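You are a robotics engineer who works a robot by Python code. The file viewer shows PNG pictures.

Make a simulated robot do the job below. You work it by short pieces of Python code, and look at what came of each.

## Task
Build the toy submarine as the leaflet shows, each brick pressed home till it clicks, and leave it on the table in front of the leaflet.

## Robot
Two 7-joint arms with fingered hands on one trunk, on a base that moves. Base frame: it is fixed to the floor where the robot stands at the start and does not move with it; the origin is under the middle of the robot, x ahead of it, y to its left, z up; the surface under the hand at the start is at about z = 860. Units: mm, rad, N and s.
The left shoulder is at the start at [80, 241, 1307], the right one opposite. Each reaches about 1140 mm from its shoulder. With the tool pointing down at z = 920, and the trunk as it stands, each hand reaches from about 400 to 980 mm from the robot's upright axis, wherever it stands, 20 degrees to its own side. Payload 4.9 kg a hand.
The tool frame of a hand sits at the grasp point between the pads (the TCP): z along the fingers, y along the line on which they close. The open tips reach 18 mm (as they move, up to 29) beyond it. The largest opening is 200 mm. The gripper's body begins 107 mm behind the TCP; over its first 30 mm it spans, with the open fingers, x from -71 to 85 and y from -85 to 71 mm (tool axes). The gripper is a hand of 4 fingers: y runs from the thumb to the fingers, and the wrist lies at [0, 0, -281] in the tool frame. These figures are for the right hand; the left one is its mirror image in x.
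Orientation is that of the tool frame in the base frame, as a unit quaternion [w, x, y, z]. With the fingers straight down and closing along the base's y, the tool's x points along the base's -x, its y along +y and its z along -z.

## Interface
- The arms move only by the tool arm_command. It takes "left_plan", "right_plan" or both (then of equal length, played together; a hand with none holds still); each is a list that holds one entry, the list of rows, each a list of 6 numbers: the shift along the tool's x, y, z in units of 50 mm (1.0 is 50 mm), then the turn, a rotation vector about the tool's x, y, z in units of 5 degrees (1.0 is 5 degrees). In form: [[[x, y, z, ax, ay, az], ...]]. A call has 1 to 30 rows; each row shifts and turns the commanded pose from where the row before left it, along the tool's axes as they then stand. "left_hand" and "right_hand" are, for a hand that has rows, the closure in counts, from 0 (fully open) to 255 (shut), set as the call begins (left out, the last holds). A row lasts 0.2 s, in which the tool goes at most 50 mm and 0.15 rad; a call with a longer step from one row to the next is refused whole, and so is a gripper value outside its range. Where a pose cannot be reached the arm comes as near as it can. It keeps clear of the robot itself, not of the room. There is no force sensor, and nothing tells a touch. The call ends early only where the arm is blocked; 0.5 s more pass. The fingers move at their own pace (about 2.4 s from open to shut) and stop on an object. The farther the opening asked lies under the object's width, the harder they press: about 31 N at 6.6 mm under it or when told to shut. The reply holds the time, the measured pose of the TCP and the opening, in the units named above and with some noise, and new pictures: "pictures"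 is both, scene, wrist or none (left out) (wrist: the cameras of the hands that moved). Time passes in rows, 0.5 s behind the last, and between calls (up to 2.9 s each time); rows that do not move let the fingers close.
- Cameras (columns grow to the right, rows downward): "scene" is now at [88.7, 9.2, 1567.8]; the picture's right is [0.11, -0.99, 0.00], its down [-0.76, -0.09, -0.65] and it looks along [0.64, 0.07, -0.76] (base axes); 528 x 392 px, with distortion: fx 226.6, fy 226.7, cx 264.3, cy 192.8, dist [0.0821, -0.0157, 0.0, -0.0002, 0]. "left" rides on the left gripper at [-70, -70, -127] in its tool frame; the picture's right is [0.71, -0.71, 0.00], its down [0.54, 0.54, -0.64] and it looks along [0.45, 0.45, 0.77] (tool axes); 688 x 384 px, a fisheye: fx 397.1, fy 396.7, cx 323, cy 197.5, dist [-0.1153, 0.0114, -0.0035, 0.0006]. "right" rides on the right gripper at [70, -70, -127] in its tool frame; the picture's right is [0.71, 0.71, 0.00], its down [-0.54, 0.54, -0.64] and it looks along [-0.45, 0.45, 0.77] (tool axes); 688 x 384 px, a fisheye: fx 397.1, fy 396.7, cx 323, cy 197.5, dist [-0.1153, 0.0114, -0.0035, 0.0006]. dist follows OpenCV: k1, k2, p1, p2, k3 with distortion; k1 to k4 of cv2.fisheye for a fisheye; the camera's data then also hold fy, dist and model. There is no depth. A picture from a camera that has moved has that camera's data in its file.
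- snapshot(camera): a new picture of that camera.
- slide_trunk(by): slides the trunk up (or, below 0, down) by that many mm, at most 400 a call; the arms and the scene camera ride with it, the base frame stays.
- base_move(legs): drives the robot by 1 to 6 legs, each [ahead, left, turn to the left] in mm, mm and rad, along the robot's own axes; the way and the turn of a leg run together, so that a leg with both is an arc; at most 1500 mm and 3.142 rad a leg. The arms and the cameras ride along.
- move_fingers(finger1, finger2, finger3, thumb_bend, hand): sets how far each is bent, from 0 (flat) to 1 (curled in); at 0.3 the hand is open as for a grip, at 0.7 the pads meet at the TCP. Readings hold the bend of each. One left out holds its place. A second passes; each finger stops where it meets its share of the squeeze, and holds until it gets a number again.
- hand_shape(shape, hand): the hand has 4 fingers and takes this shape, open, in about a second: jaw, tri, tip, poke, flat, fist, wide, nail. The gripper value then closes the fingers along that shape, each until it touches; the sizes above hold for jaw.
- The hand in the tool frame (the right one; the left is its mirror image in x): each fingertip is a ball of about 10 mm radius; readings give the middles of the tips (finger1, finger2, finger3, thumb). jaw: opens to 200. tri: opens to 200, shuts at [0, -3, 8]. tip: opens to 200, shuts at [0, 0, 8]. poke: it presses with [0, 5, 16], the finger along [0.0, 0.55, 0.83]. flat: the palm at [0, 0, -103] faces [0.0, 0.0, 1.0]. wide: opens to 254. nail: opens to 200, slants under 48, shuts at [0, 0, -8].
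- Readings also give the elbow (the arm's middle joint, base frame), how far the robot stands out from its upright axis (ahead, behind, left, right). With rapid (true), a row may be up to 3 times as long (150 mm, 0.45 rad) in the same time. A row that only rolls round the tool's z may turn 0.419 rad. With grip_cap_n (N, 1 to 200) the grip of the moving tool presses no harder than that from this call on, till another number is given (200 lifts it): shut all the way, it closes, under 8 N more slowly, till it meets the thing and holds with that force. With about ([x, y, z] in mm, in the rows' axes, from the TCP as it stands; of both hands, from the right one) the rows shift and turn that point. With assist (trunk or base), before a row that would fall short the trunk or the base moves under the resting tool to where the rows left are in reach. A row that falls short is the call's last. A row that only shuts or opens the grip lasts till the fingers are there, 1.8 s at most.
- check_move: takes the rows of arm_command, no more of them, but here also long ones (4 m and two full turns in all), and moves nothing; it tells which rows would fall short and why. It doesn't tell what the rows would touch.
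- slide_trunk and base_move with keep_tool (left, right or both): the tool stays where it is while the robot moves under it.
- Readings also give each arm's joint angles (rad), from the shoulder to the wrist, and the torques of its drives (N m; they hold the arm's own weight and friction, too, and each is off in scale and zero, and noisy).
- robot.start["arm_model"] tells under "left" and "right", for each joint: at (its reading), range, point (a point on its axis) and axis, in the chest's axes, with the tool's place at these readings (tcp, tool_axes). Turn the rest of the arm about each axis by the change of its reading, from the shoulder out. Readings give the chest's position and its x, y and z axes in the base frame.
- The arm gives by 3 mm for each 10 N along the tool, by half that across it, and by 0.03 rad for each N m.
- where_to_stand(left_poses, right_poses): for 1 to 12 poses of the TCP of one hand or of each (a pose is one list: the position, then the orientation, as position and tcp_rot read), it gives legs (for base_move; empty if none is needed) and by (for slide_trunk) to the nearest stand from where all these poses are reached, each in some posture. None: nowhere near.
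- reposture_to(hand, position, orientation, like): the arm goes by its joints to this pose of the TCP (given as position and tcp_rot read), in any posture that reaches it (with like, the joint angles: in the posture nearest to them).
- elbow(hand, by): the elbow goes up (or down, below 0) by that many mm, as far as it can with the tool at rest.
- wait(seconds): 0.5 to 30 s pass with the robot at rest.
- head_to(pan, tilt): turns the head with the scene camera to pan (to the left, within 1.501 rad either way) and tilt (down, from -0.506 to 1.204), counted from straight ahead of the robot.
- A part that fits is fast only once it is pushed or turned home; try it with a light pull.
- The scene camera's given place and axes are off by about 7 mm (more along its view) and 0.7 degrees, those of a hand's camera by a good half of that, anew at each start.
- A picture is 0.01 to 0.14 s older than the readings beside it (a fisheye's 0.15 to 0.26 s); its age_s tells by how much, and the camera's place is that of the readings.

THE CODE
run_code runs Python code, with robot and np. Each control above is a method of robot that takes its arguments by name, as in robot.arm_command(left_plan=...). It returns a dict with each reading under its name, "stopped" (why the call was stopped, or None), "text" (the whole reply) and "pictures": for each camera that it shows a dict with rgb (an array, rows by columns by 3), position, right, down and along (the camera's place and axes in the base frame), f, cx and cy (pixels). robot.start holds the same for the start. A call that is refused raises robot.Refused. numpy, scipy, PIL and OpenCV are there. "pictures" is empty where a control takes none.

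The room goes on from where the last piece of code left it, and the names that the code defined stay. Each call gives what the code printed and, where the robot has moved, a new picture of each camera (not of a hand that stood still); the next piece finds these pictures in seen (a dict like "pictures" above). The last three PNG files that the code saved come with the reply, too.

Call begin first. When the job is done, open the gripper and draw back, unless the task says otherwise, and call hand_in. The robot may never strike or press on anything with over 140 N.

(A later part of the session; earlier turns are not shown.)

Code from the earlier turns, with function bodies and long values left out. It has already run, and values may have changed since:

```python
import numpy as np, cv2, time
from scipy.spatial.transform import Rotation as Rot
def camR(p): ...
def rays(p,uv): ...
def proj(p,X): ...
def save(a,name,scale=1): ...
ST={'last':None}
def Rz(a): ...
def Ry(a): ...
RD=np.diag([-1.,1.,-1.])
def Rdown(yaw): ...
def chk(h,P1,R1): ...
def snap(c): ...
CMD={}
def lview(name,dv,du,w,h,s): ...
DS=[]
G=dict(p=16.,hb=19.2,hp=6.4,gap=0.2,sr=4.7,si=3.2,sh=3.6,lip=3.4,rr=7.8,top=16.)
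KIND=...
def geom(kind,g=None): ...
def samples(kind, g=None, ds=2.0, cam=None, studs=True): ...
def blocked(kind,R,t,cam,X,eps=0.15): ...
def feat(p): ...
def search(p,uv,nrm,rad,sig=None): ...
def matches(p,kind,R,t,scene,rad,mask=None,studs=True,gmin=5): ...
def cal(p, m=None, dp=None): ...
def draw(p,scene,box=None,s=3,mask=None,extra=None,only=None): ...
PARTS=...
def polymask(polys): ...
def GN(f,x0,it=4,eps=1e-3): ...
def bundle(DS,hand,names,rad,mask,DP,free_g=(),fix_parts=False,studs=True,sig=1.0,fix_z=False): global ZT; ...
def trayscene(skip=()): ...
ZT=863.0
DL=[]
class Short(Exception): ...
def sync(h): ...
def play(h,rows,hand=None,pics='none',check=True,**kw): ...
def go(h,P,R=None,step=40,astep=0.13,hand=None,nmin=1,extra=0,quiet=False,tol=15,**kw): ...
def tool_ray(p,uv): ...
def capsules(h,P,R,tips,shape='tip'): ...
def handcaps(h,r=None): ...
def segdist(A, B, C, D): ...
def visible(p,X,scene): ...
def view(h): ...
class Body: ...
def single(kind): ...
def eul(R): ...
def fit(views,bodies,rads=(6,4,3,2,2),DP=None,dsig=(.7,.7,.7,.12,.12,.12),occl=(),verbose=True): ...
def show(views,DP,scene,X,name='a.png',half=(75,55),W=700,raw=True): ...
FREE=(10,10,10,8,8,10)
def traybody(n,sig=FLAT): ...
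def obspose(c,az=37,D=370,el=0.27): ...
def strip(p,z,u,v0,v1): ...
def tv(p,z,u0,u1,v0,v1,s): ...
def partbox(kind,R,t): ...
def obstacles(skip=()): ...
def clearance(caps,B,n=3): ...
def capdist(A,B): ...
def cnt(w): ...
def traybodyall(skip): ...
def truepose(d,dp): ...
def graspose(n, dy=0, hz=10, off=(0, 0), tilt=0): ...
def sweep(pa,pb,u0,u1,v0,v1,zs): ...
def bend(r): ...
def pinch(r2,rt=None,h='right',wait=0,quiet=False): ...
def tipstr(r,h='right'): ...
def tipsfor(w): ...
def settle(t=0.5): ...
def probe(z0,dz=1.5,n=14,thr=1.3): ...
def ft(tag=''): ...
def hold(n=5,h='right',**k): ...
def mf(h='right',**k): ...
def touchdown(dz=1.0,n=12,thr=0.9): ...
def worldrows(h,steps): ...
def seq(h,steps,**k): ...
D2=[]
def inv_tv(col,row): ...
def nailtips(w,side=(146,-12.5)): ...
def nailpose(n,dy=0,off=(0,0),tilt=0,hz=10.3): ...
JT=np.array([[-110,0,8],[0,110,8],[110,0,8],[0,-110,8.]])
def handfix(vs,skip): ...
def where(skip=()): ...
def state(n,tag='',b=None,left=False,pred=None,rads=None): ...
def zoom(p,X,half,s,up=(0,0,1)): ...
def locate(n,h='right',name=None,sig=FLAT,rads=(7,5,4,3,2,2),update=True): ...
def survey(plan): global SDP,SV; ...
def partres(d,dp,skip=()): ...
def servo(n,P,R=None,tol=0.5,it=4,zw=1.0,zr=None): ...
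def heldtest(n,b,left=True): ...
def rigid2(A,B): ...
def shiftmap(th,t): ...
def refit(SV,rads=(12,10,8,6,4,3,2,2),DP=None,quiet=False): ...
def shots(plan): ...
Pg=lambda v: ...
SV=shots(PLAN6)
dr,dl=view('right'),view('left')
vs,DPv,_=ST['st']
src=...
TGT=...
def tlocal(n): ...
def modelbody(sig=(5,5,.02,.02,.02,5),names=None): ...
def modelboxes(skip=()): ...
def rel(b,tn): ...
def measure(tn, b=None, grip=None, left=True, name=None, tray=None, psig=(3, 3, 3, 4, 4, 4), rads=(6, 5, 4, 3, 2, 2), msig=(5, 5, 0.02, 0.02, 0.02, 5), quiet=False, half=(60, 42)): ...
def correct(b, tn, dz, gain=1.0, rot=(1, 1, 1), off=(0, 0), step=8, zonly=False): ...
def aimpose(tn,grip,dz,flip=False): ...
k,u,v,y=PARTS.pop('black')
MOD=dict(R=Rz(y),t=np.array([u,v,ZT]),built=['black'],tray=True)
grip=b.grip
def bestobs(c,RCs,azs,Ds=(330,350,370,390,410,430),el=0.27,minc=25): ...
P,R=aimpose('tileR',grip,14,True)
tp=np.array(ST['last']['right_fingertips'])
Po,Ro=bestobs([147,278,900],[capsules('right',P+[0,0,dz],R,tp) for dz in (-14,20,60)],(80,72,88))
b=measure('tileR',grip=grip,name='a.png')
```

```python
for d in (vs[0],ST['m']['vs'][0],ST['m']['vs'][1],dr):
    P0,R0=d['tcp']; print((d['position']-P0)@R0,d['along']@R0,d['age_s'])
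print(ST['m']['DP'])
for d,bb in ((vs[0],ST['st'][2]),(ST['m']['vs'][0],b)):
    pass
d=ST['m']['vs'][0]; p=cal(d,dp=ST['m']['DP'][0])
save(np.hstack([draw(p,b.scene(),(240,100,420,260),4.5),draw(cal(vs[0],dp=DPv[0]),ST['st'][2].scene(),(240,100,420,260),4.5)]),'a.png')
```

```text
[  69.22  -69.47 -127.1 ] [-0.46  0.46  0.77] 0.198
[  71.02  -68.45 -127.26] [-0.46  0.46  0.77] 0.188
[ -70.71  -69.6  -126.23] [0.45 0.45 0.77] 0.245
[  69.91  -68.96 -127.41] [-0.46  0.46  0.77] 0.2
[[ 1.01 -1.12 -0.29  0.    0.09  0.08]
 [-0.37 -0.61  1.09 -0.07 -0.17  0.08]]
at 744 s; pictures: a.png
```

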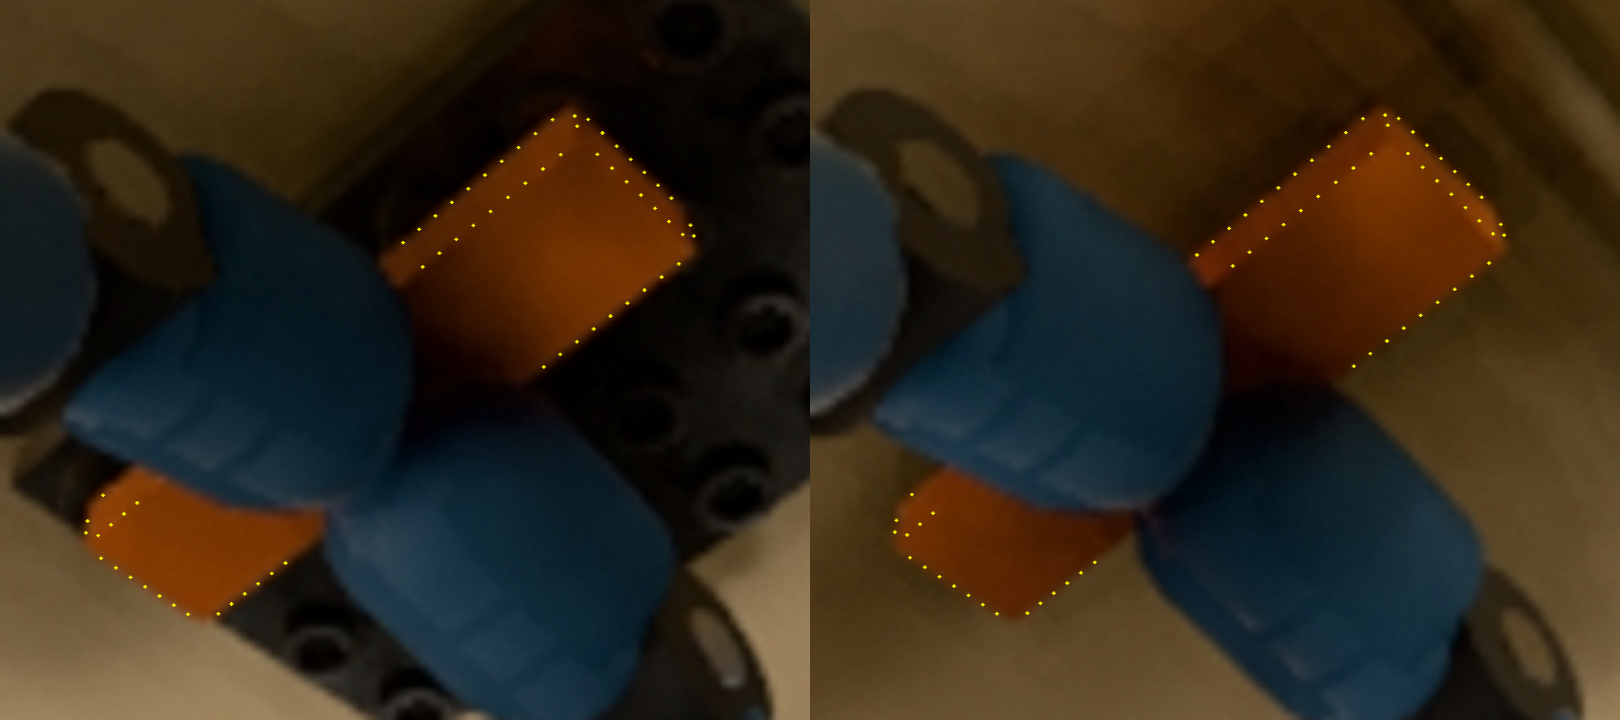

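```python
CAMT={}
for h,D_ in (('right',DS+D2+SV),('left',DL)):
    off=np.array([(d['position']-d['tcp'][0])@d['tcp'][1] for d in D_]); Rm=Rot.from_matrix([d['tcp'][1].T@camR(d) for d in D_])
    print(h,off.mean(0),off.std(0),Rm.mean().as_matrix().round(4).tolist(),np.degrees((Rm*Rm.mean().inv()).as_rotvec()).std(0))
    CAMT[h]=(np.array([70. if h=='right' else -70.,-70,-127]),Rm.mean().as_matrix())
src=r'''
def view(h):
    p=snap(h); p['hand']=h; R=camR(p)@CAMT[h][1].T; p['tcp']=(p['position']-R@CAMT[h][0],R); p['cmd']=CMD[h]
    p['tips']=np.array(ST['last'][h+'_fingertips']); p['width']=ST['last'][h+'_width']
    o='left' if h=='right' else 'right'
    p['caps']=capsules(h,p['tcp'][0],R,p['tips'])+handcaps(o); return p
'''
open('h17.py','w').write(src); exec(src)
b=measure('tileR',b=b)
for dz in (9,7,7,6):
    correct(b,'tileR',dz,rot=(0,1,1)); settle(); b=measure('tileR',grip=b.grip,quiet=True,name='a.png')
```

```text
right [  69.51  -69.66 -126.93] [0.87 0.94 0.76] [[0.707, -0.5417, -0.4546], [0.7072, 0.5415, 0.4545], [-0.0, -0.6429, 0.766]] [0.1  0.09 0.1 ]
left [ -69.48  -69.97 -126.44] [0.98 0.74 0.64] [[0.7072, 0.5415, 0.4546], [-0.707, 0.5413, 0.4551], [0.0004, -0.6433, 0.7656]] [0.08 0.08 0.1 ]
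fit {('r0', 'tileR'): (50, 0.41), ('r0', 'model'): (190, 0.4), ('r0', 'tray'): (1084, 0.2), ('l1', 'tileR'): (45, 0.35), ('l1', 'model'): (288, 0.29), ('l1', 'tray'): (1339, 0.37)}
tileR off [ 1.99  1.58 12.65] ang [-0.06  0.13 -0.09] | in tool [0.7  0.71 3.26] | model moved [ 0.   -0.   -0.01] | J [19.59, 17.13] cmd z-true 4.0
tileR off [-0.22  0.46  9.28] ang [-0.15 -0.34 -0.27] | in tool [0.69 0.7  3.14] | model moved [ 0.04 -0.03 -0.01] | J [19.73, 16.9] cmd z-true 3.9
tileR off [-0.34  0.25  7.2 ] ang [ 0.04 -0.04  0.24] | in tool [0.7  0.71 3.12] | model moved [-0.03 -0.02  0.01] | J [19.76, 16.87] cmd z-true 3.7
tileR off [-0.02 -0.41  7.56] ang [ 0.41 -0.03  0.21] | in tool [0.7  0.72 3.08] | model moved [0.   0.04 0.04] | J [19.56, 16.9] cmd z-true 3.1
tileR off [ 0.87 -0.05  5.12] ang [ 0.4  -0.03 -0.23] | in tool [0.67 0.74 3.11] | model moved [ 0.02  0.01 -0.05] | J [20.01, 16.98] cmd z-true 4.0
at 749 s; pictures: scene, right, a.png
```

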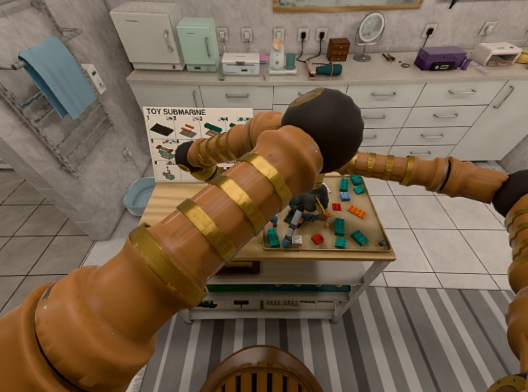

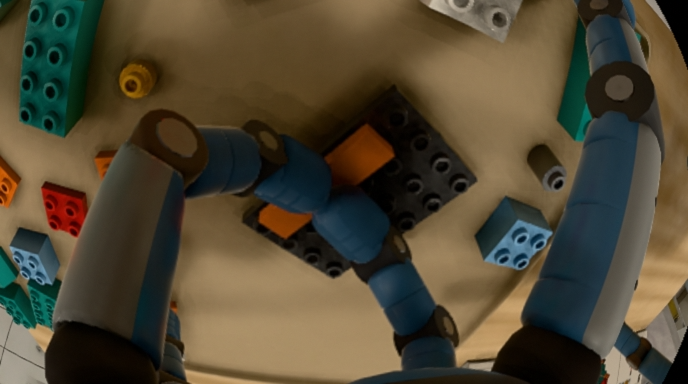

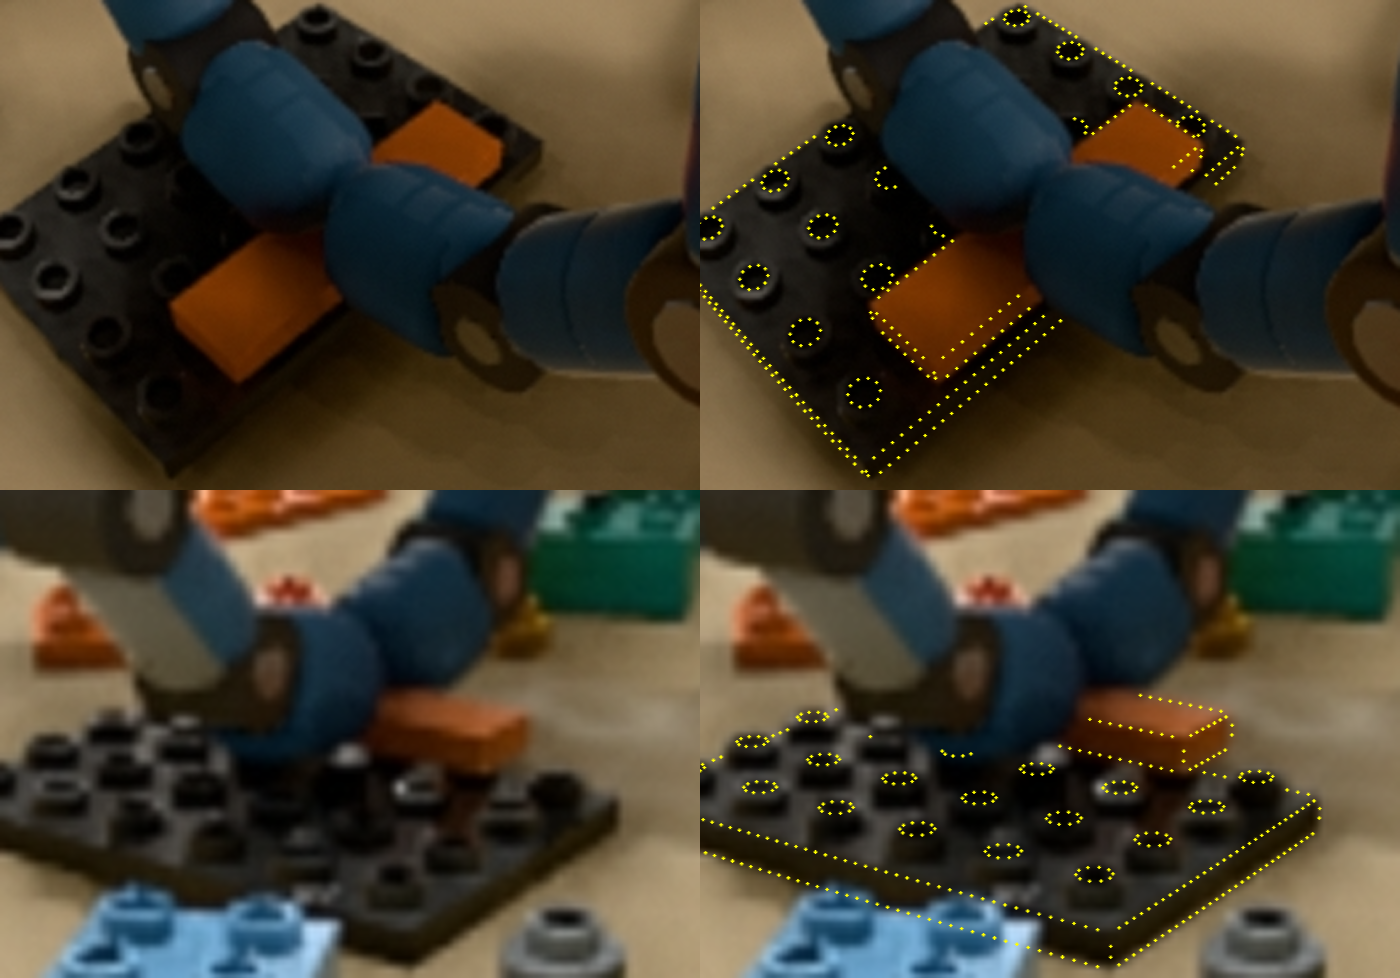

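```python
for i in range(4):
    t,e=rel(b,'tileR')
    if np.abs(t[:2]).max()<0.3: break
    correct(b,'tileR',5.2,gain=0.7,rot=(0,0.5,0.5)); settle(); b=measure('tileR',grip=b.grip,quiet=True)
for i in range(5):
    r=seq('right',[[0,0,-1.2]]); settle(); b=measure('tileR',grip=b.grip,quiet=True,name='a.png')
    if ST['last']['right_joint torques'][2]<15.6: break
```

```text
tileR off [ 0.91 -0.06  5.18] ang [ 0.56 -0.08 -0.27] | in tool [0.68 0.74 3.1 ] | model moved [0.01 0.   0.02] | J [19.26, 16.9] cmd z-true 4.0
tileR off [-0.01  0.41  5.72] ang [ 0.2  -0.09 -0.26] | in tool [0.72 0.67 3.05] | model moved [-0.02 -0.06 -0.01] | J [19.64, 16.96] cmd z-true 3.5
tileR off [-0.71 -0.01  5.06] ang [ 0.71 -0.07  0.16] | in tool [0.63 0.85 2.97] | model moved [ 0.   -0.   -0.07] | J [19.55, 16.91] cmd z-true 3.9
tileR off [-0.66 -0.    5.1 ] ang [ 1.15 -0.01  0.17] | in tool [0.62 0.88 2.96] | model moved [-0.01  0.01  0.02] | J [19.69, 16.91] cmd z-true 4.0
tileR off [-2.52 -2.97  5.  ] ang [ 3.29 -0.99 -4.29] | in tool [ 1.12 -0.7   2.28] | model moved [0.45 1.22 5.71] | J [19.47, 16.94] cmd z-true 3.5
tileR off [-2.51 -0.72  5.28] ang [ 3.91 -0.95 -5.36] | in tool [0.31 1.59 0.44] | model moved [ 0.12 -0.21  0.78] | J [19.98, 16.68] cmd z-true 3.9
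tileR off [-3.53  2.11  3.26] ang [ 1.66  0.49 -5.05] | in tool [0.56 1.93 1.1 ] | model moved [ 0.13 -1.62  0.25] | J [19.79, 16.88] cmd z-true 4.1
tileR off [-4.87  4.45  1.76] ang [ 0.14  1.88 -6.05] | in tool [0.54 2.09 1.44] | model moved [-0.06 -2.35  1.44] | J [19.84, 17.17] cmd z-true 4.1
tileR off [-6.84  7.19 -0.94] ang [-0.21  2.3  -7.78] | in tool [0.6  2.8  2.98] | model moved [ 0.77 -2.23  1.86] | J [19.81, 16.91] cmd z-true 4.0
at 759 s; pictures: scene, right, a.png
```

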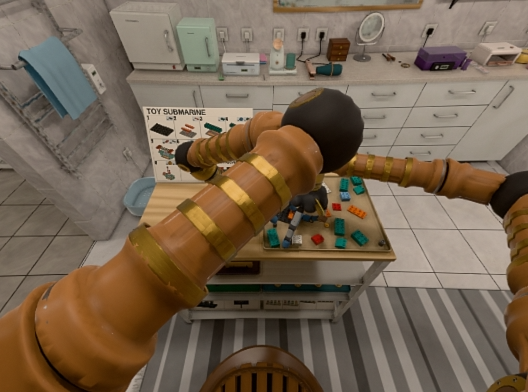

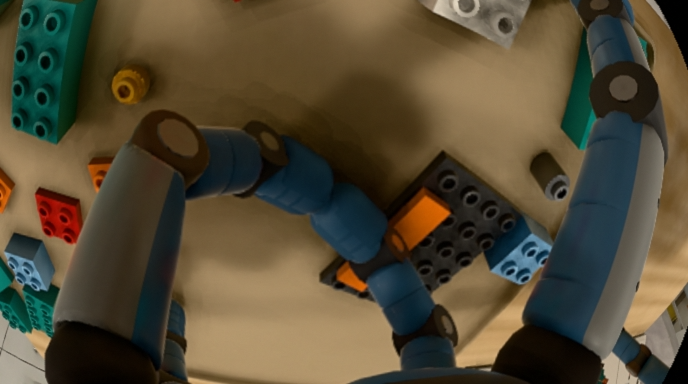

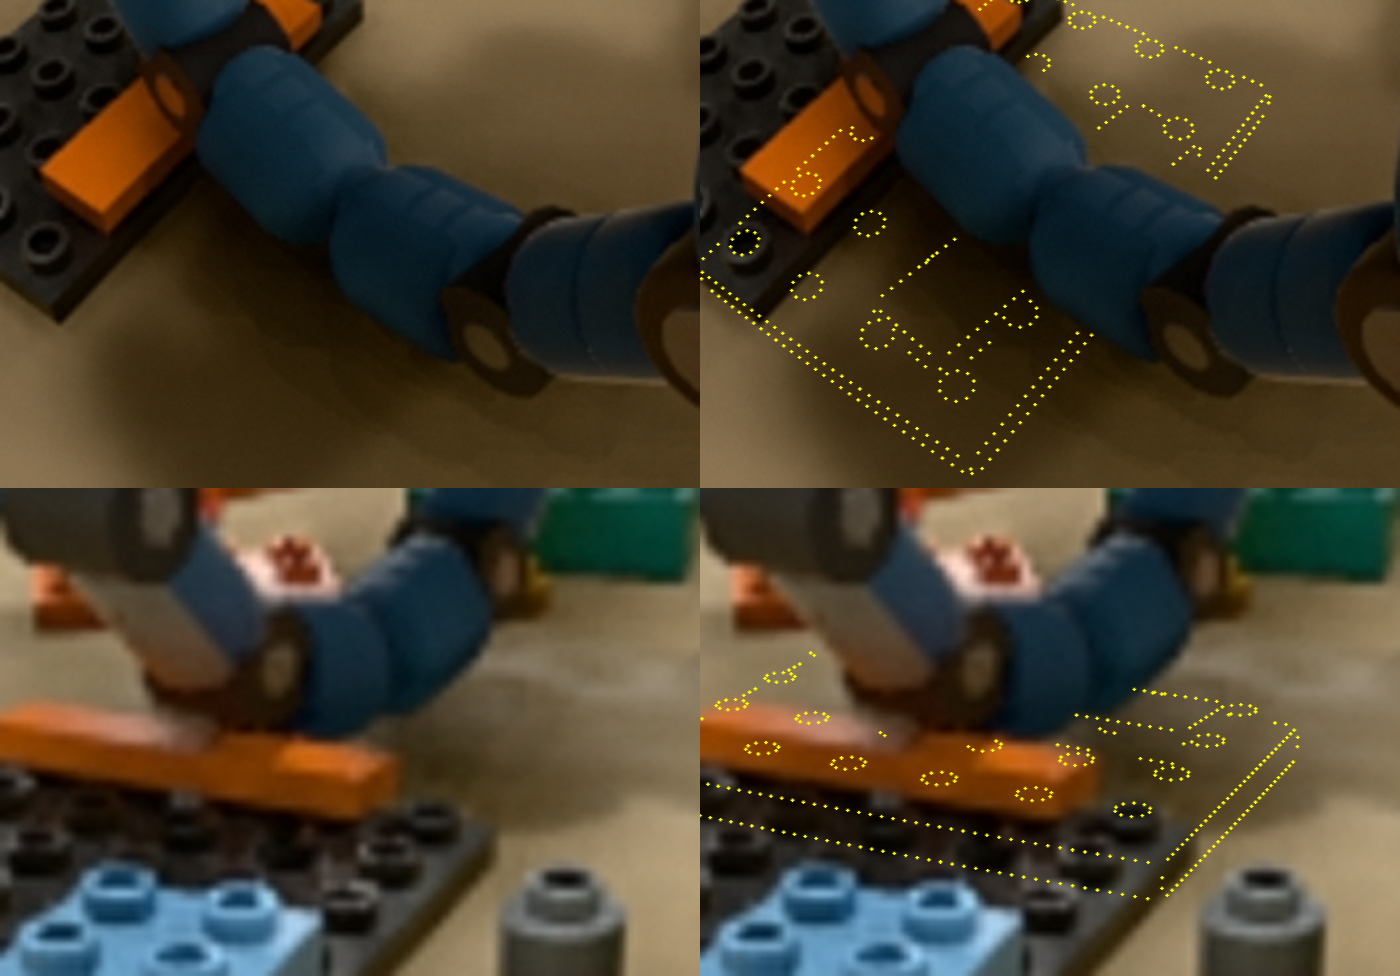

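```python
ft(); r=seq('right',[[0,0,5],[0,0,10],[0,0,15],[0,0,15]]); hold(1,grip_cap_n=200)
r=go('right',[175,290,925]); pinch(60,wait=1.5); 
v1,v2=view('right'),view('left')
save(np.hstack([tv(cal(v1),876,100,260,250,430,4.5),zoom(cal(v2),[165,310,878],(60,53),6.8)[:720]]),'a.png')
```

```text
758.6 fingers 124.0 [0.1, 0.76, 0.16, 0.65] [[138.7, -0.3, -10.1], [-0.5, 9.2, -9.3], [-130.8, -0.5, -4.9], [0.4, -7.3, -9.7]]
right at [177.37 289.76 920.6 ] err [ 2.37 -0.24 -4.4 ] aerr [-0.15  0.36 -0.27] w 124.2
pinch 60 60 [0.1, 0.5, 0.01, 0.5] f2 [-0.3, 59.2, 8.5] th [0.3, -58.6, 8.1] [0.95, 20.57, 17.29, 0.19]
at 764 s; pictures: scene, right, a.png
```

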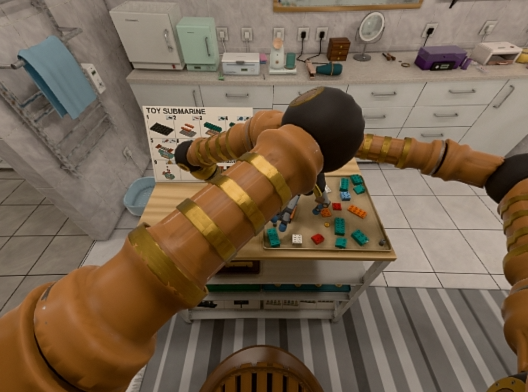

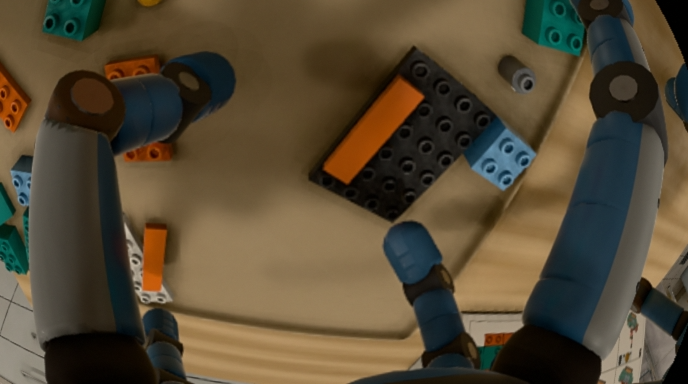

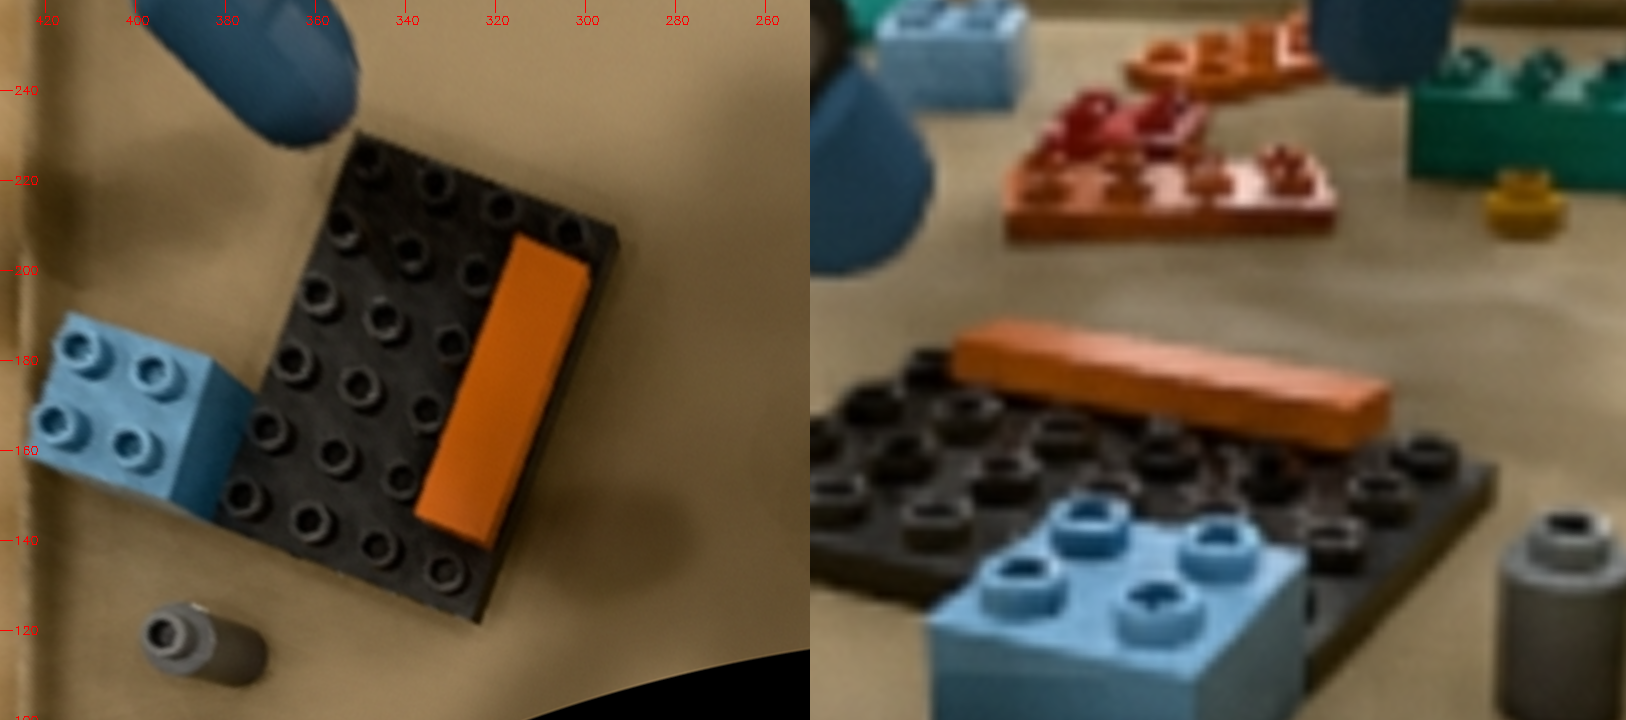

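```python
PARTS['blueA'][1:]=[168,391.5,-20]; MOD['R']=Rz(-20); MOD['t']=np.array([176.5,337.5,ZT])
M=modelbody((8,8,.02,.02,.02,8)); bb=traybody('blueA'); 
bt=Body(single('tile'),MOD['R'],MOD['t']+MOD['R']@[0,-24,10],FREE,'tile')
DPv=fit([v1,v2],[M,bb,traybodyall(['blueA'])],(10,8,6,4,3,2),occl=bt.scene()); MOD['R'],MOD['t']=M.R,M.t; PARTS['blueA'][1:]=[bb.t[0],bb.t[1],eul(bb.R)[2]]
print(M.t,eul(M.R),PARTS['blueA'])
def seatbody(tn,dz=0):
    k,Rl,tl=tlocal(tn); return Body(single(k),MOD['R']@Rl,MOD['t']+MOD['R']@(tl+[0,0,dz]),FREE,tn)
for dz in (0,2,4):
    b=measure('tileR',b=seatbody('tileR',dz),name='a.png')
```

```text
fit {('r0', 'model'): (323, 0.21), ('r0', 'blueA'): (129, 0.19), ('r0', 'tray'): (520, 0.16), ('l1', 'model'): (234, 0.21), ('l1', 'blueA'): (138, 0.27), ('l1', 'tray'): (1358, 0.39)}
[179.96 339.91 865.49] [ -0.    -0.   -20.42] ['b22', np.float64(166.2819390612404), np.float64(396.77359729293573), np.float64(-17.47870985422484)]
fit {('r0', 'tileR'): (78, 0.64), ('r0', 'model'): (358, 0.32), ('r0', 'tray'): (652, 0.17), ('l1', 'tileR'): (73, 1.01), ('l1', 'model'): (216, 0.18), ('l1', 'tray'): (1438, 0.39)}
tileR off [ 1.31  1.93 -0.27] ang [ 7.14 -2.89 -1.79] | in tool [18.49 20.46 50.53] | model moved [0.08 0.07 0.02] | J [20.57, 17.29] cmd z-true 3.5
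fit {('r0', 'tileR'): (108, 0.4), ('r0', 'model'): (353, 0.35), ('r0', 'tray'): (651, 0.17), ('l1', 'tileR'): (119, 0.27), ('l1', 'model'): (237, 0.19), ('l1', 'tray'): (1509, 0.39)}
tileR off [ 0.18 -0.21  3.66] ang [ 5.6  -0.19 -0.03] | in tool [19.24 18.22 46.59] | model moved [ 0.01  0.01 -0.01] | J [20.57, 17.29] cmd z-true 3.5
fit {('r0', 'tileR'): (107, 0.37), ('r0', 'model'): (350, 0.35), ('r0', 'tray'): (649, 0.17), ('l1', 'tileR'): (119, 0.27), ('l1', 'model'): (225, 0.2), ('l1', 'tray'): (1466, 0.39)}
tileR off [ 0.22 -0.23  3.68] ang [ 5.38 -0.25 -0.  ] | in tool [19.2  18.22 46.57] | model moved [0.   0.01 0.  ] | J [20.57, 17.29] cmd z-true 3.5
at 764 s; pictures: a.png
```

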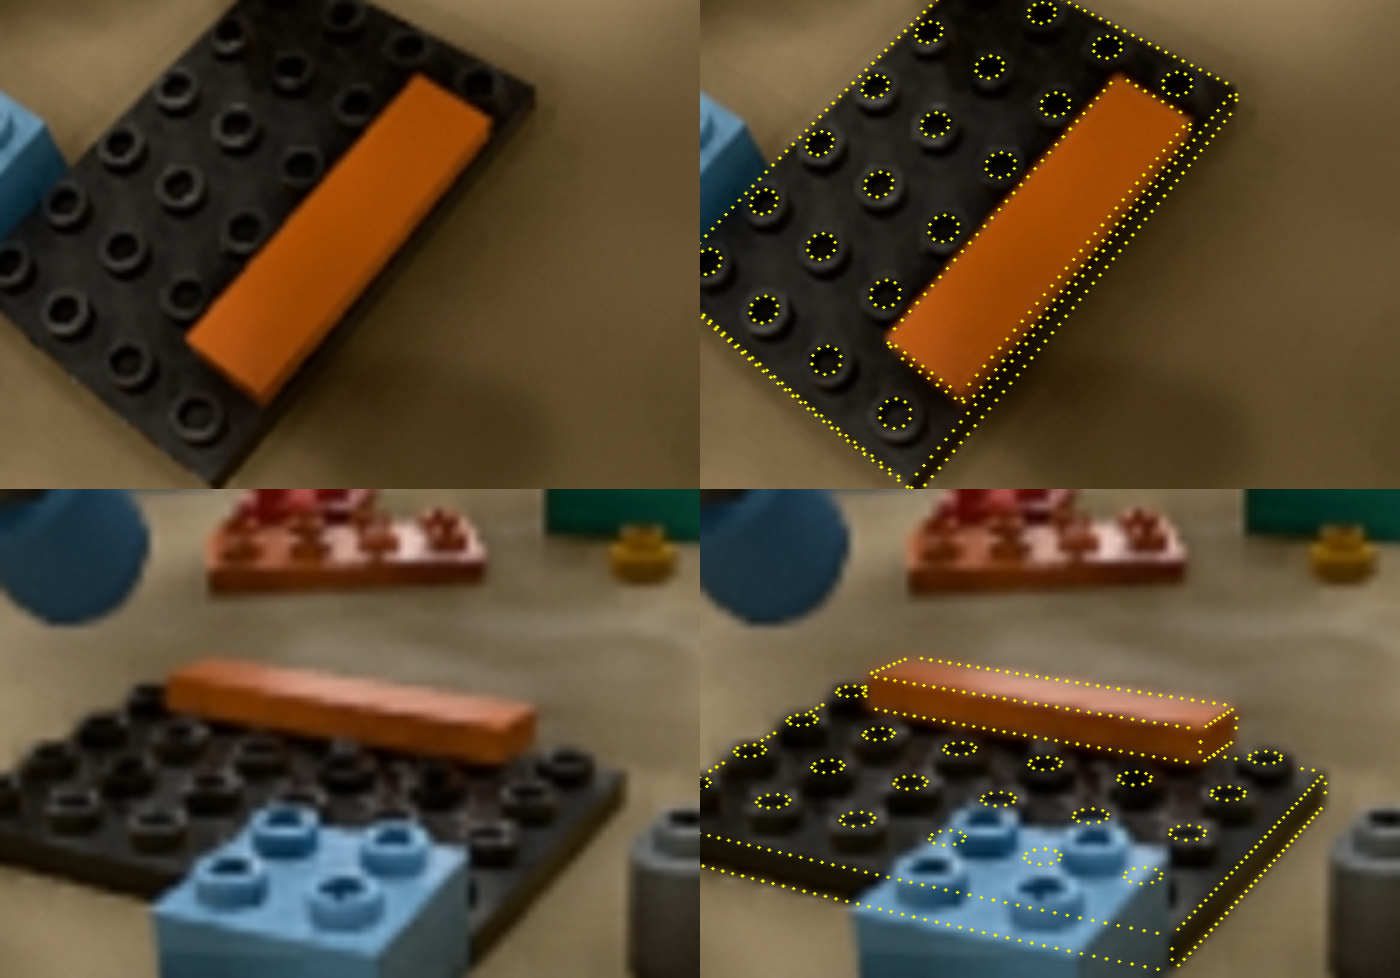

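```python
src=r'''
def myaw(): return eul(MOD['R'])[2]
def mpt(x,y,z): return MOD['t']+MOD['R']@np.array([x,y,z],float)
def force(t0):
    # upward force on the tool from the change of the torques, by the arm model
    return (t0[2]-ST['last']['right_joint torques'][2])/0.3
def checkpose(P,R,tips=None,skip=(),boxes=None):
    tips=np.array(ST['last']['right_fingertips']) if tips is None else tips
    C=capsules('right',np.array(P,float),R,tips)
    return clearance(C,{**obstacles(skip),**(boxes or {})}),round(min(capdist(handcaps('left'),capsules('right',np.array(P)+[0,0,dz],R,tips)) for dz in (0,25,50)))
'''
open('h18.py','w').write(src); exec(src)
pinch(16,wait=2); ft()
for yw in (myaw()+90,myaw()-90): print(yw,checkpose(mpt(0,-24,12.8+18),Rdown(yw)))
```

```text
pinch 16 16 [0.1, 0.67, 0.01, 0.67] f2 [0.5, 16.8, 7.5] th [-0.2, -17.4, 7.6] [1.24, 20.66, 17.42, 0.1]
 767.1 fingers 125.7 [0.1, 0.67, 0.01, 0.67] [[138.7, -0.3, -10.1], [0.5, 16.8, 7.5], [-139.7, 0.9, -9.5], [-0.2, -17.4, 7.6]]
69.59644276930877 ([(17.9, 't24B', 'f1'), (19.5, 'yellow', 'f1'), (27.7, 'rimL', 'f3')], -12)
-110.40355723069123 ([(16.7, 't24B', 'f3'), (18.9, 'yellow', 'f3'), (27.6, 'rimL', 'f1')], -12)
at 767 s; pictures: scene, right
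```

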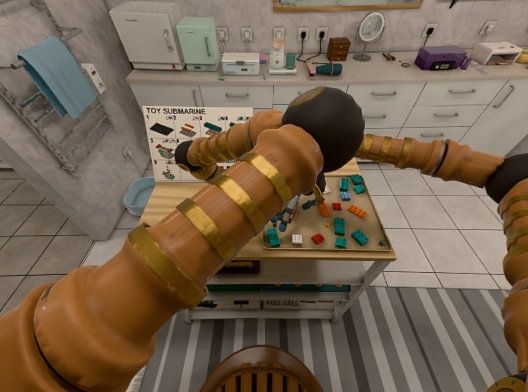

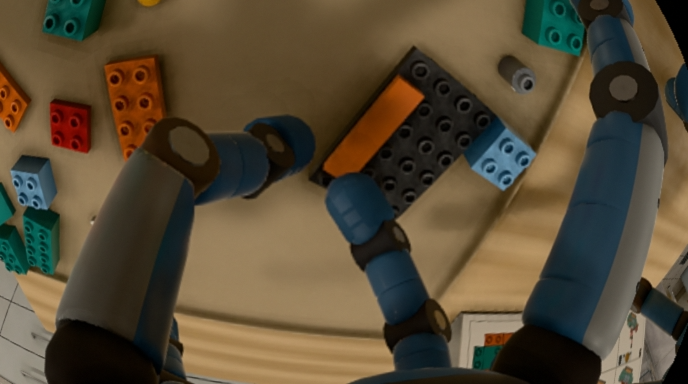

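```python
tp=np.array(ST['last']['right_fingertips']); P=mpt(0,-24,12.8+18); R=Rdown(myaw()+90)
Po,Ro=bestobs(P+[0,0,5],[capsules('right',P+[0,0,dz],Rdown(myaw()+a),tp) for dz in (0,25,50) for a in (0,45,90)],(95,88,102))
r=go('left',Po,Ro)
r=go('right',P+[0,0,25],R); settle(); b=measure('tileR',b=b,quiet=True)
def tipmid():
    m=ST['m']; t=np.array(ST['last']['right_fingertips']); return m['P']+m['R']@(t[1]+t[3])/2
def hover(X,it=3,tol=0.6,b=None,tn=None):
    # bring the middle of the two pinch tips to X (model axes)
    for i in range(it):
        e=mpt(*X)-tipmid()
        if np.abs(e).max()<tol: break
        go('right',CMD['right'][0]+e*(1 if np.linalg.norm(e)>2 else .7),step=8,quiet=True); settle(); b=measure(tn,b=b,quiet=True,psig=(.5,.5,1,2,2,1))
    print('tips at',(tipmid()-MOD['t'])@MOD['R']); return b
b=hover((0,-24,12.8+3.7+10+3),b=b,tn='tileR')
t0=ST['last']['right_joint torques']
for i in range(8):
    r=seq('right',[[0,0,-2]]); settle(); b=measure('tileR',b=b,quiet=True,name='a.png',psig=(1,1,3,3,3,2)); F=force(t0)
    print('   F %.1f'%F,'tips',(tipmid()-MOD['t'])@MOD['R'],r['right_fingertips'][1],r['right_fingertips'][3])
    if F>22 or rel(b,'tileR')[0][2]<0.5: break
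```

```text
obs 102 370 38 42.2 899
left at [216.66 519.48 950.4 ] err [2.71 3.1  0.03] aerr [ 0.12  0.09 -0.33] w 199.9
right at [175.37 318.96 917.6 ] err [ 3.7   1.44 -3.69] aerr [-0.16  0.32 -0.02] w 125.7
tileR off [-0.13 -2.49  2.4 ] ang [13.97  1.07  0.47] | in tool [ 1.63  2.76 42.42] | model moved [ 0.96  2.52 -0.21] | J [20.66, 17.43] cmd z-true 4.6
tileR off [-0.11 -2.62  2.08] ang [17.69  1.34  0.47] | in tool [ 2.88 -0.95 28.89] | model moved [0.11 0.26 0.19] | J [20.71, 17.34] cmd z-true 4.3
tips at [ -0.66 -23.85  29.81]
tileR off [ 0.05 -2.24  1.44] ang [20.58  1.32  0.59] | in tool [ 2.03 -1.05 27.44] | model moved [ 0.07  0.1  -0.08] | J [21.08, 17.24] cmd z-true 4.4
   F 0.3 tips [ -0.59 -24.32  27.73] [0.5, 16.8, 7.5] [-0.2, -17.4, 7.6]
tileR off [ 0.27 -1.77  0.22] ang [20.95  1.26  0.51] | in tool [ 1.61 -1.48 27.45] | model moved [0.03 0.07 0.01] | J [20.41, 15.91] cmd z-true 3.6
   F 4.8 tips [ -0.82 -24.29  26.53] [0.5, 16.8, 7.5] [-0.2, -17.4, 7.6]
at 775 s; pictures: scene, right, left, a.png
```

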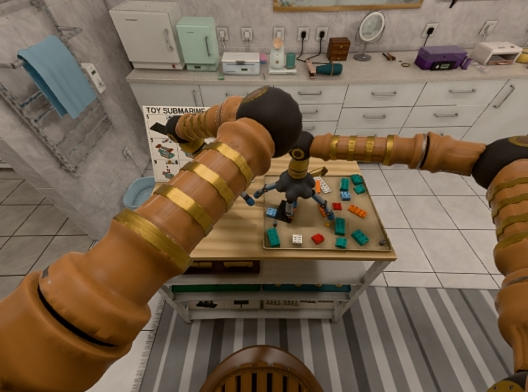

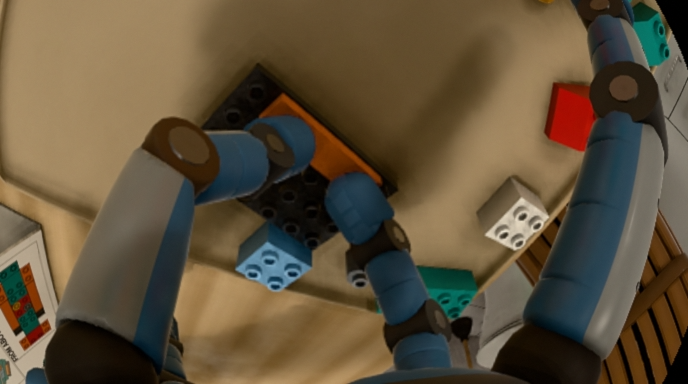

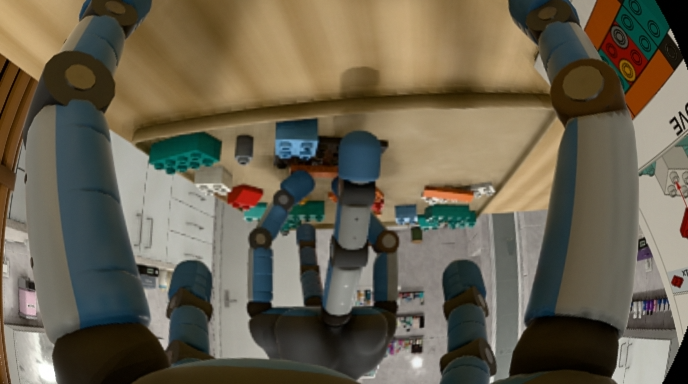

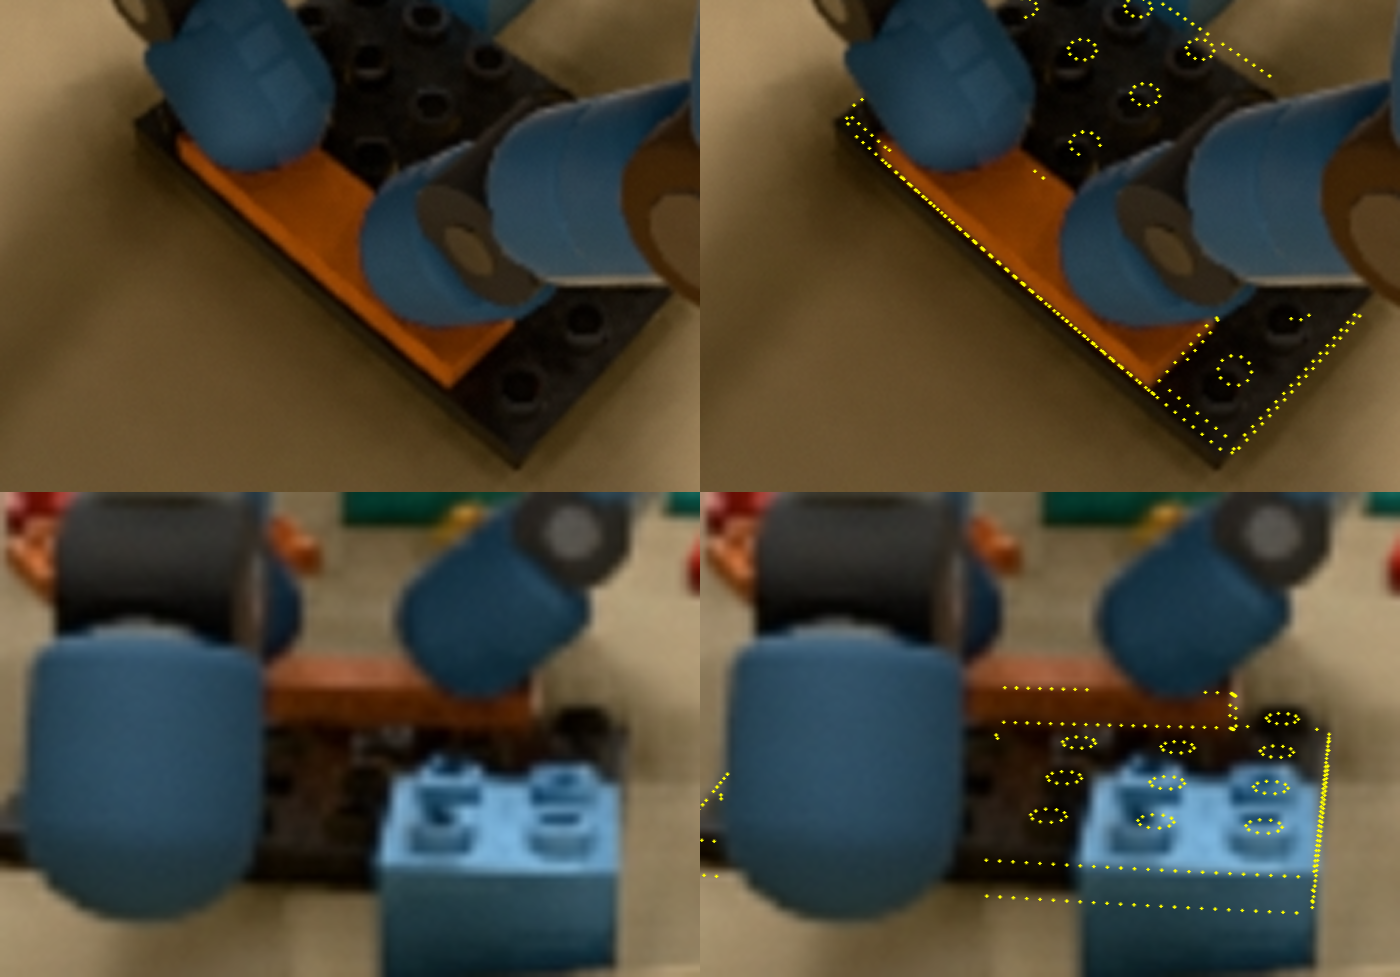

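```python
src=r'''
COL={'black':'black','tile':'orange','b24':'teal','b23':'teal','b22':'blue','p24':'orange','p26':'white','p22':'red','slope':'teal','rb':'grey','rp':'yellow','w22':'white','rsl':'red'}
KIND['w22']=KIND['b22']; KIND['rsl']=KIND['slope']
CL=['bg','black','orange','teal','blue','white','red','grey','yellow']
import functools
_geom=globals().get('_geom') or geom
@functools.lru_cache(None)
def _gc(kind): return _geom(kind)
def geom(kind,g=None): return _gc(kind) if g is None or g is G else _geom(kind,g)
def classmaps(p):
    F=feat(p); key=id(F)
    if CM.get('k'+p['hand'],(None,))[0] is F: return CM['k'+p['hand']][1]
    for f,m in CM.setdefault('l',[]):
        if f is F: return m
    a=cv2.GaussianBlur(p['rgb'].astype(np.float32),(0,0),0.6)+3; R,Gc,B=a[...,0],a[...,1],a[...,2]; V=a.max(2); gr=Gc/R; br=B/R
    up=lambda x,lo,hi:np.clip((x-lo)/(hi-lo),0,1)
    orange=up(gr,.70,.60)*up(gr,.22,.30)*up(V,25,40); red=up(gr,.55,.38)*up(V,20,35)
    teal=up(gr,1.0,1.25)*up(B/Gc,1.2,1.05); blue=up(br,.9,1.1)*up(B/Gc,.95,1.08)
    neutral=up(br,.52,.66)*up(br,1.35,1.15)*up(gr,.7,.8)*up(gr,1.25,1.1)
    black=np.maximum(up(V,50,32),neutral*up(V,130,90)); white=np.maximum(neutral*up(V,45,70),up(br,.42,.55)*up(gr,1.2,1.05)*up(gr,.65,.75)*.7); grey=np.maximum(neutral*up(V,190,150),up(V,70,45))
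    yellow=up(br,.36,.22)*up(gr,.5,.58)*up(gr,.95,.85)
    bg=1-np.maximum.reduce([orange,red,teal,up(V,32,22)])
    m=np.dstack([bg,black,orange,teal,blue,white,red,grey,yellow]).astype(np.float32)
    CM['l']=CM['l'][-9:]+[(F,m)]; return m
CM={}
def hitdist(kind,R,t,cam,D):
    m=geom(kind); o=(cam-t)@R; D=D@R; best=np.full(len(D),np.inf)
    if m['planes'] is not None:
        N=m['planes'][:,:3]; den=D@N.T; num=m['planes'][:,3]-N@o
        with np.errstate(divide='ignore',invalid='ignore'): s=num/den
        lo=np.where(den<0,s,0).max(1); hi=np.where(den>0,s,np.inf).min(1); best=np.where(lo<hi,lo,best)
    if m['cyl']:
        c=np.array(m['cyl']); ox=o[0]-c[:,0]; oy=o[1]-c[:,1]; A=(D[:,0]**2+D[:,1]**2+1e-12)[:,None]; B=D[:,:1]*ox+D[:,1:2]*oy
        disc=B*B-A*(ox*ox+oy*oy-c[:,2]**2); sq=np.sqrt(np.maximum(disc,0))
        za=(c[:,3]-o[2])/D[:,2:]; zb=(c[:,4]-o[2])/D[:,2:]
        lo=np.maximum((-B-sq)/A,np.minimum(za,zb)); hi=np.minimum((-B+sq)/A,np.maximum(za,zb))
        best=np.minimum(best,np.where((disc>0)&(lo<hi)&(lo>0),lo,np.inf).min(1))
    return best
def classat(p,uv,scene):
    D=rays(p,uv); cam=np.array(p['position'],float); best=np.full(len(D),np.inf); cl=np.zeros(len(D),int); who=np.full(len(D),-1)
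    c=D.mean(0); c/=np.linalg.norm(c); spread=np.arccos(np.clip((D@c).min(),-1,1))
    for i,(kind,R,t) in enumerate(scene):
        u=t-cam; L=np.linalg.norm(u)
        if np.arccos(np.clip(u@c/L,-1,1))>spread+66/L: continue
        s=hitdist(kind,R,t,cam,D); k=s<best; best=np.where(k,s,best); cl[k]=CL.index(COL[kind]); who[k]=i
    return cl,who
def search(p,uv,nrm,rad,cA=None,cB=None):
    F=feat(p); s=np.arange(-rad-1,rad+1.01,0.5); tg=np.c_[-nrm[:,1],nrm[:,0]]; acc=0
    for k in (-1,0,1):
        q=uv[:,None,:]+s[None,:,None]*nrm[:,None,:]+k*tg[:,None,:]
        acc=acc+cv2.remap(F,q[...,0].astype(np.float32),q[...,1].astype(np.float32),cv2.INTER_CUBIC,borderMode=cv2.BORDER_REPLICATE)
    acc/=3; g=np.linalg.norm(acc[:,2:]-acc[:,:-2],axis=2); s=s[1:-1]; gate=np.ones_like(g)
    if cA is not None:
        Cm=classmaps(p); H,W=Cm.shape[:2]
        def look(sg,c):
            q=np.rint(uv[:,None,:]+(s[None,:,None]+sg*2.0)*nrm[:,None,:]).astype(int)
            return Cm[np.clip(q[...,1],0,H-1),np.clip(q[...,0],0,W-1),c[:,None]]
        gate=(.1+.9*look(-1,cA))*(.1+.9*look(1,cB))
    pk=np.zeros_like(g,bool); pk[:,1:-1]=(g[:,1:-1]>=g[:,:-2])&(g[:,1:-1]>g[:,2:])
    sc=np.where(pk,np.minimum(g,25+g*.3)*gate*np.exp(-.5*(s/(rad*0.7))**2),0); j=np.clip(sc.argmax(1),1,len(s)-2); i=np.arange(len(uv))
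    a,b,c=g[i,j-1],g[i,j],g[i,j+1]; den=a-2*b+c; off=np.where(den<-1e-6,0.5*(a-c)/np.minimum(den,-1e-6),0)
    return s[j]+0.5*np.clip(off,-1,1), np.where(sc.max(1)>0,b,0), gate[i,j]
def matches(p,kind,R,t,scene,rad,mask=None,studs=True,gmin=4):
    cam=(np.array(p['position'])-t)@R
    Xl,Tl,C=samples(kind,cam=cam,studs=studs); X=Xl@R.T+t; T=Tl@R.T
    uv=proj(p,X); H,W=p['rgb'].shape[:2]
    ok=(uv[:,0]>4)&(uv[:,0]<W-5)&(uv[:,1]>4)&(uv[:,1]<H-5)&(((X-p['position'])@p['along'])>20)
    if ok.sum()<3: return None
    if mask is not None: ok&=~mask[np.clip(uv[:,1].round().astype(int),0,H-1),np.clip(uv[:,0].round().astype(int),0,W-1)]
    ok&=visible(p,X,scene)
    if ok.sum()<3: return None
    idx=np.where(ok)[0]; uv=uv[idx]; tg=proj(p,X[idx]+T[idx]*0.5)-uv; ln=np.linalg.norm(tg,axis=1); tg/=np.maximum(ln,1e-9)[:,None]
    nrm=np.c_[-tg[:,1],tg[:,0]]; n=len(idx)
    cl,who=classat(p,np.vstack([uv-2*nrm,uv+2*nrm]),scene)
    d,g,gate=search(p,uv,nrm,rad,cl[:n],cl[n:])
    w=np.clip(g/20,0,1)*(g>gmin)*np.clip(ln/0.5,0,1)*np.where(C[idx]==1,0.4,1)*np.clip(gate*1.5,0,1)
    return dict(idx=idx,Xl=Xl[idx],uv=uv+d[:,None]*nrm,n=nrm,w=w,d=d,cam=cam,C=C[idx],uv0=uv)
'''
open('h19.py','w').write(src); exec(src)
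PARTS['white'][0]='w22'; PARTS['rslope'][0]='rsl'
s=open('h16.py').read().replace("'tower':('b22'","'tower':('w22'").replace("'fin':('slope'","'fin':('rsl'").replace("sym={'slope':360,'b22':90,'p22':90}","sym={'slope':360,'rsl':360,'b22':90,'w22':90,'p22':90}")
s=s.replace("DPv=fit(vs,[M]+others,(8,6,4,3,2),occl=occ,verbose=False);","DPv=fit(vs,others,(7,5,3),occl=occ+M.scene(),verbose=False) if tray else None; DPv=fit(vs,[M]+others,mrads or ((5,3,2) if tray else (7,5,4,3,2)),DP=DPv,occl=occ,verbose=False);").replace("quiet=False,half=(60,42)):","quiet=False,half=(60,42),mrads=None):")
open('h16.py','w').write(s); exec(s)
MOD['R']=Rz(-20.42); MOD['t']=np.array([179.96,339.91,ZT]); t1=time.time()
for dz in (0,3.7): b=measure('tileR',b=seatbody('tileR',dz),name='a.png')
print(time.time()-t1,(tipmid()-MOD['t'])@MOD['R'])
m=classmaps(ST['m']['vs'][0]); save((np.vstack([np.hstack([m[...,i][:,150:600] for i in j]) for j in ((0,1,2),(3,4,5),(6,7,8))])*255).astype(np.uint8),'b.png')
```

```text
fit {('r0', 'tileR'): (63, 0.26), ('r0', 'model'): (154, 1.24), ('r0', 'tray'): (403, 0.22), ('l1', 'tileR'): (39, 0.35), ('l1', 'model'): (95, 0.35), ('l1', 'tray'): (1112, 0.34)}
tileR off [ 0.27 -1.46  3.21] ang [-3.21  0.11  0.1 ] | in tool [ 3.69 -1.52 24.54] | model moved [0.47 0.76 0.03] | J [20.41, 15.91] cmd z-true 3.5
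fit {('r0', 'tileR'): (64, 0.19), ('r0', 'model'): (136, 0.28), ('r0', 'tray'): (403, 0.21), ('l1', 'tileR'): (40, 0.36), ('l1', 'model'): (94, 0.35), ('l1', 'tray'): (1126, 0.34)}
tileR off [ 0.26 -0.51  3.35] ang [-3.41 -0.03  0.12] | in tool [ 3.77 -1.57 24.35] | model moved [-0.29 -0.9  -0.05] | J [20.41, 15.91] cmd z-true 3.5
22.74575400352478 [ -0.92 -20.87  26.55]
at 775 s; pictures: a.png, b.png
```

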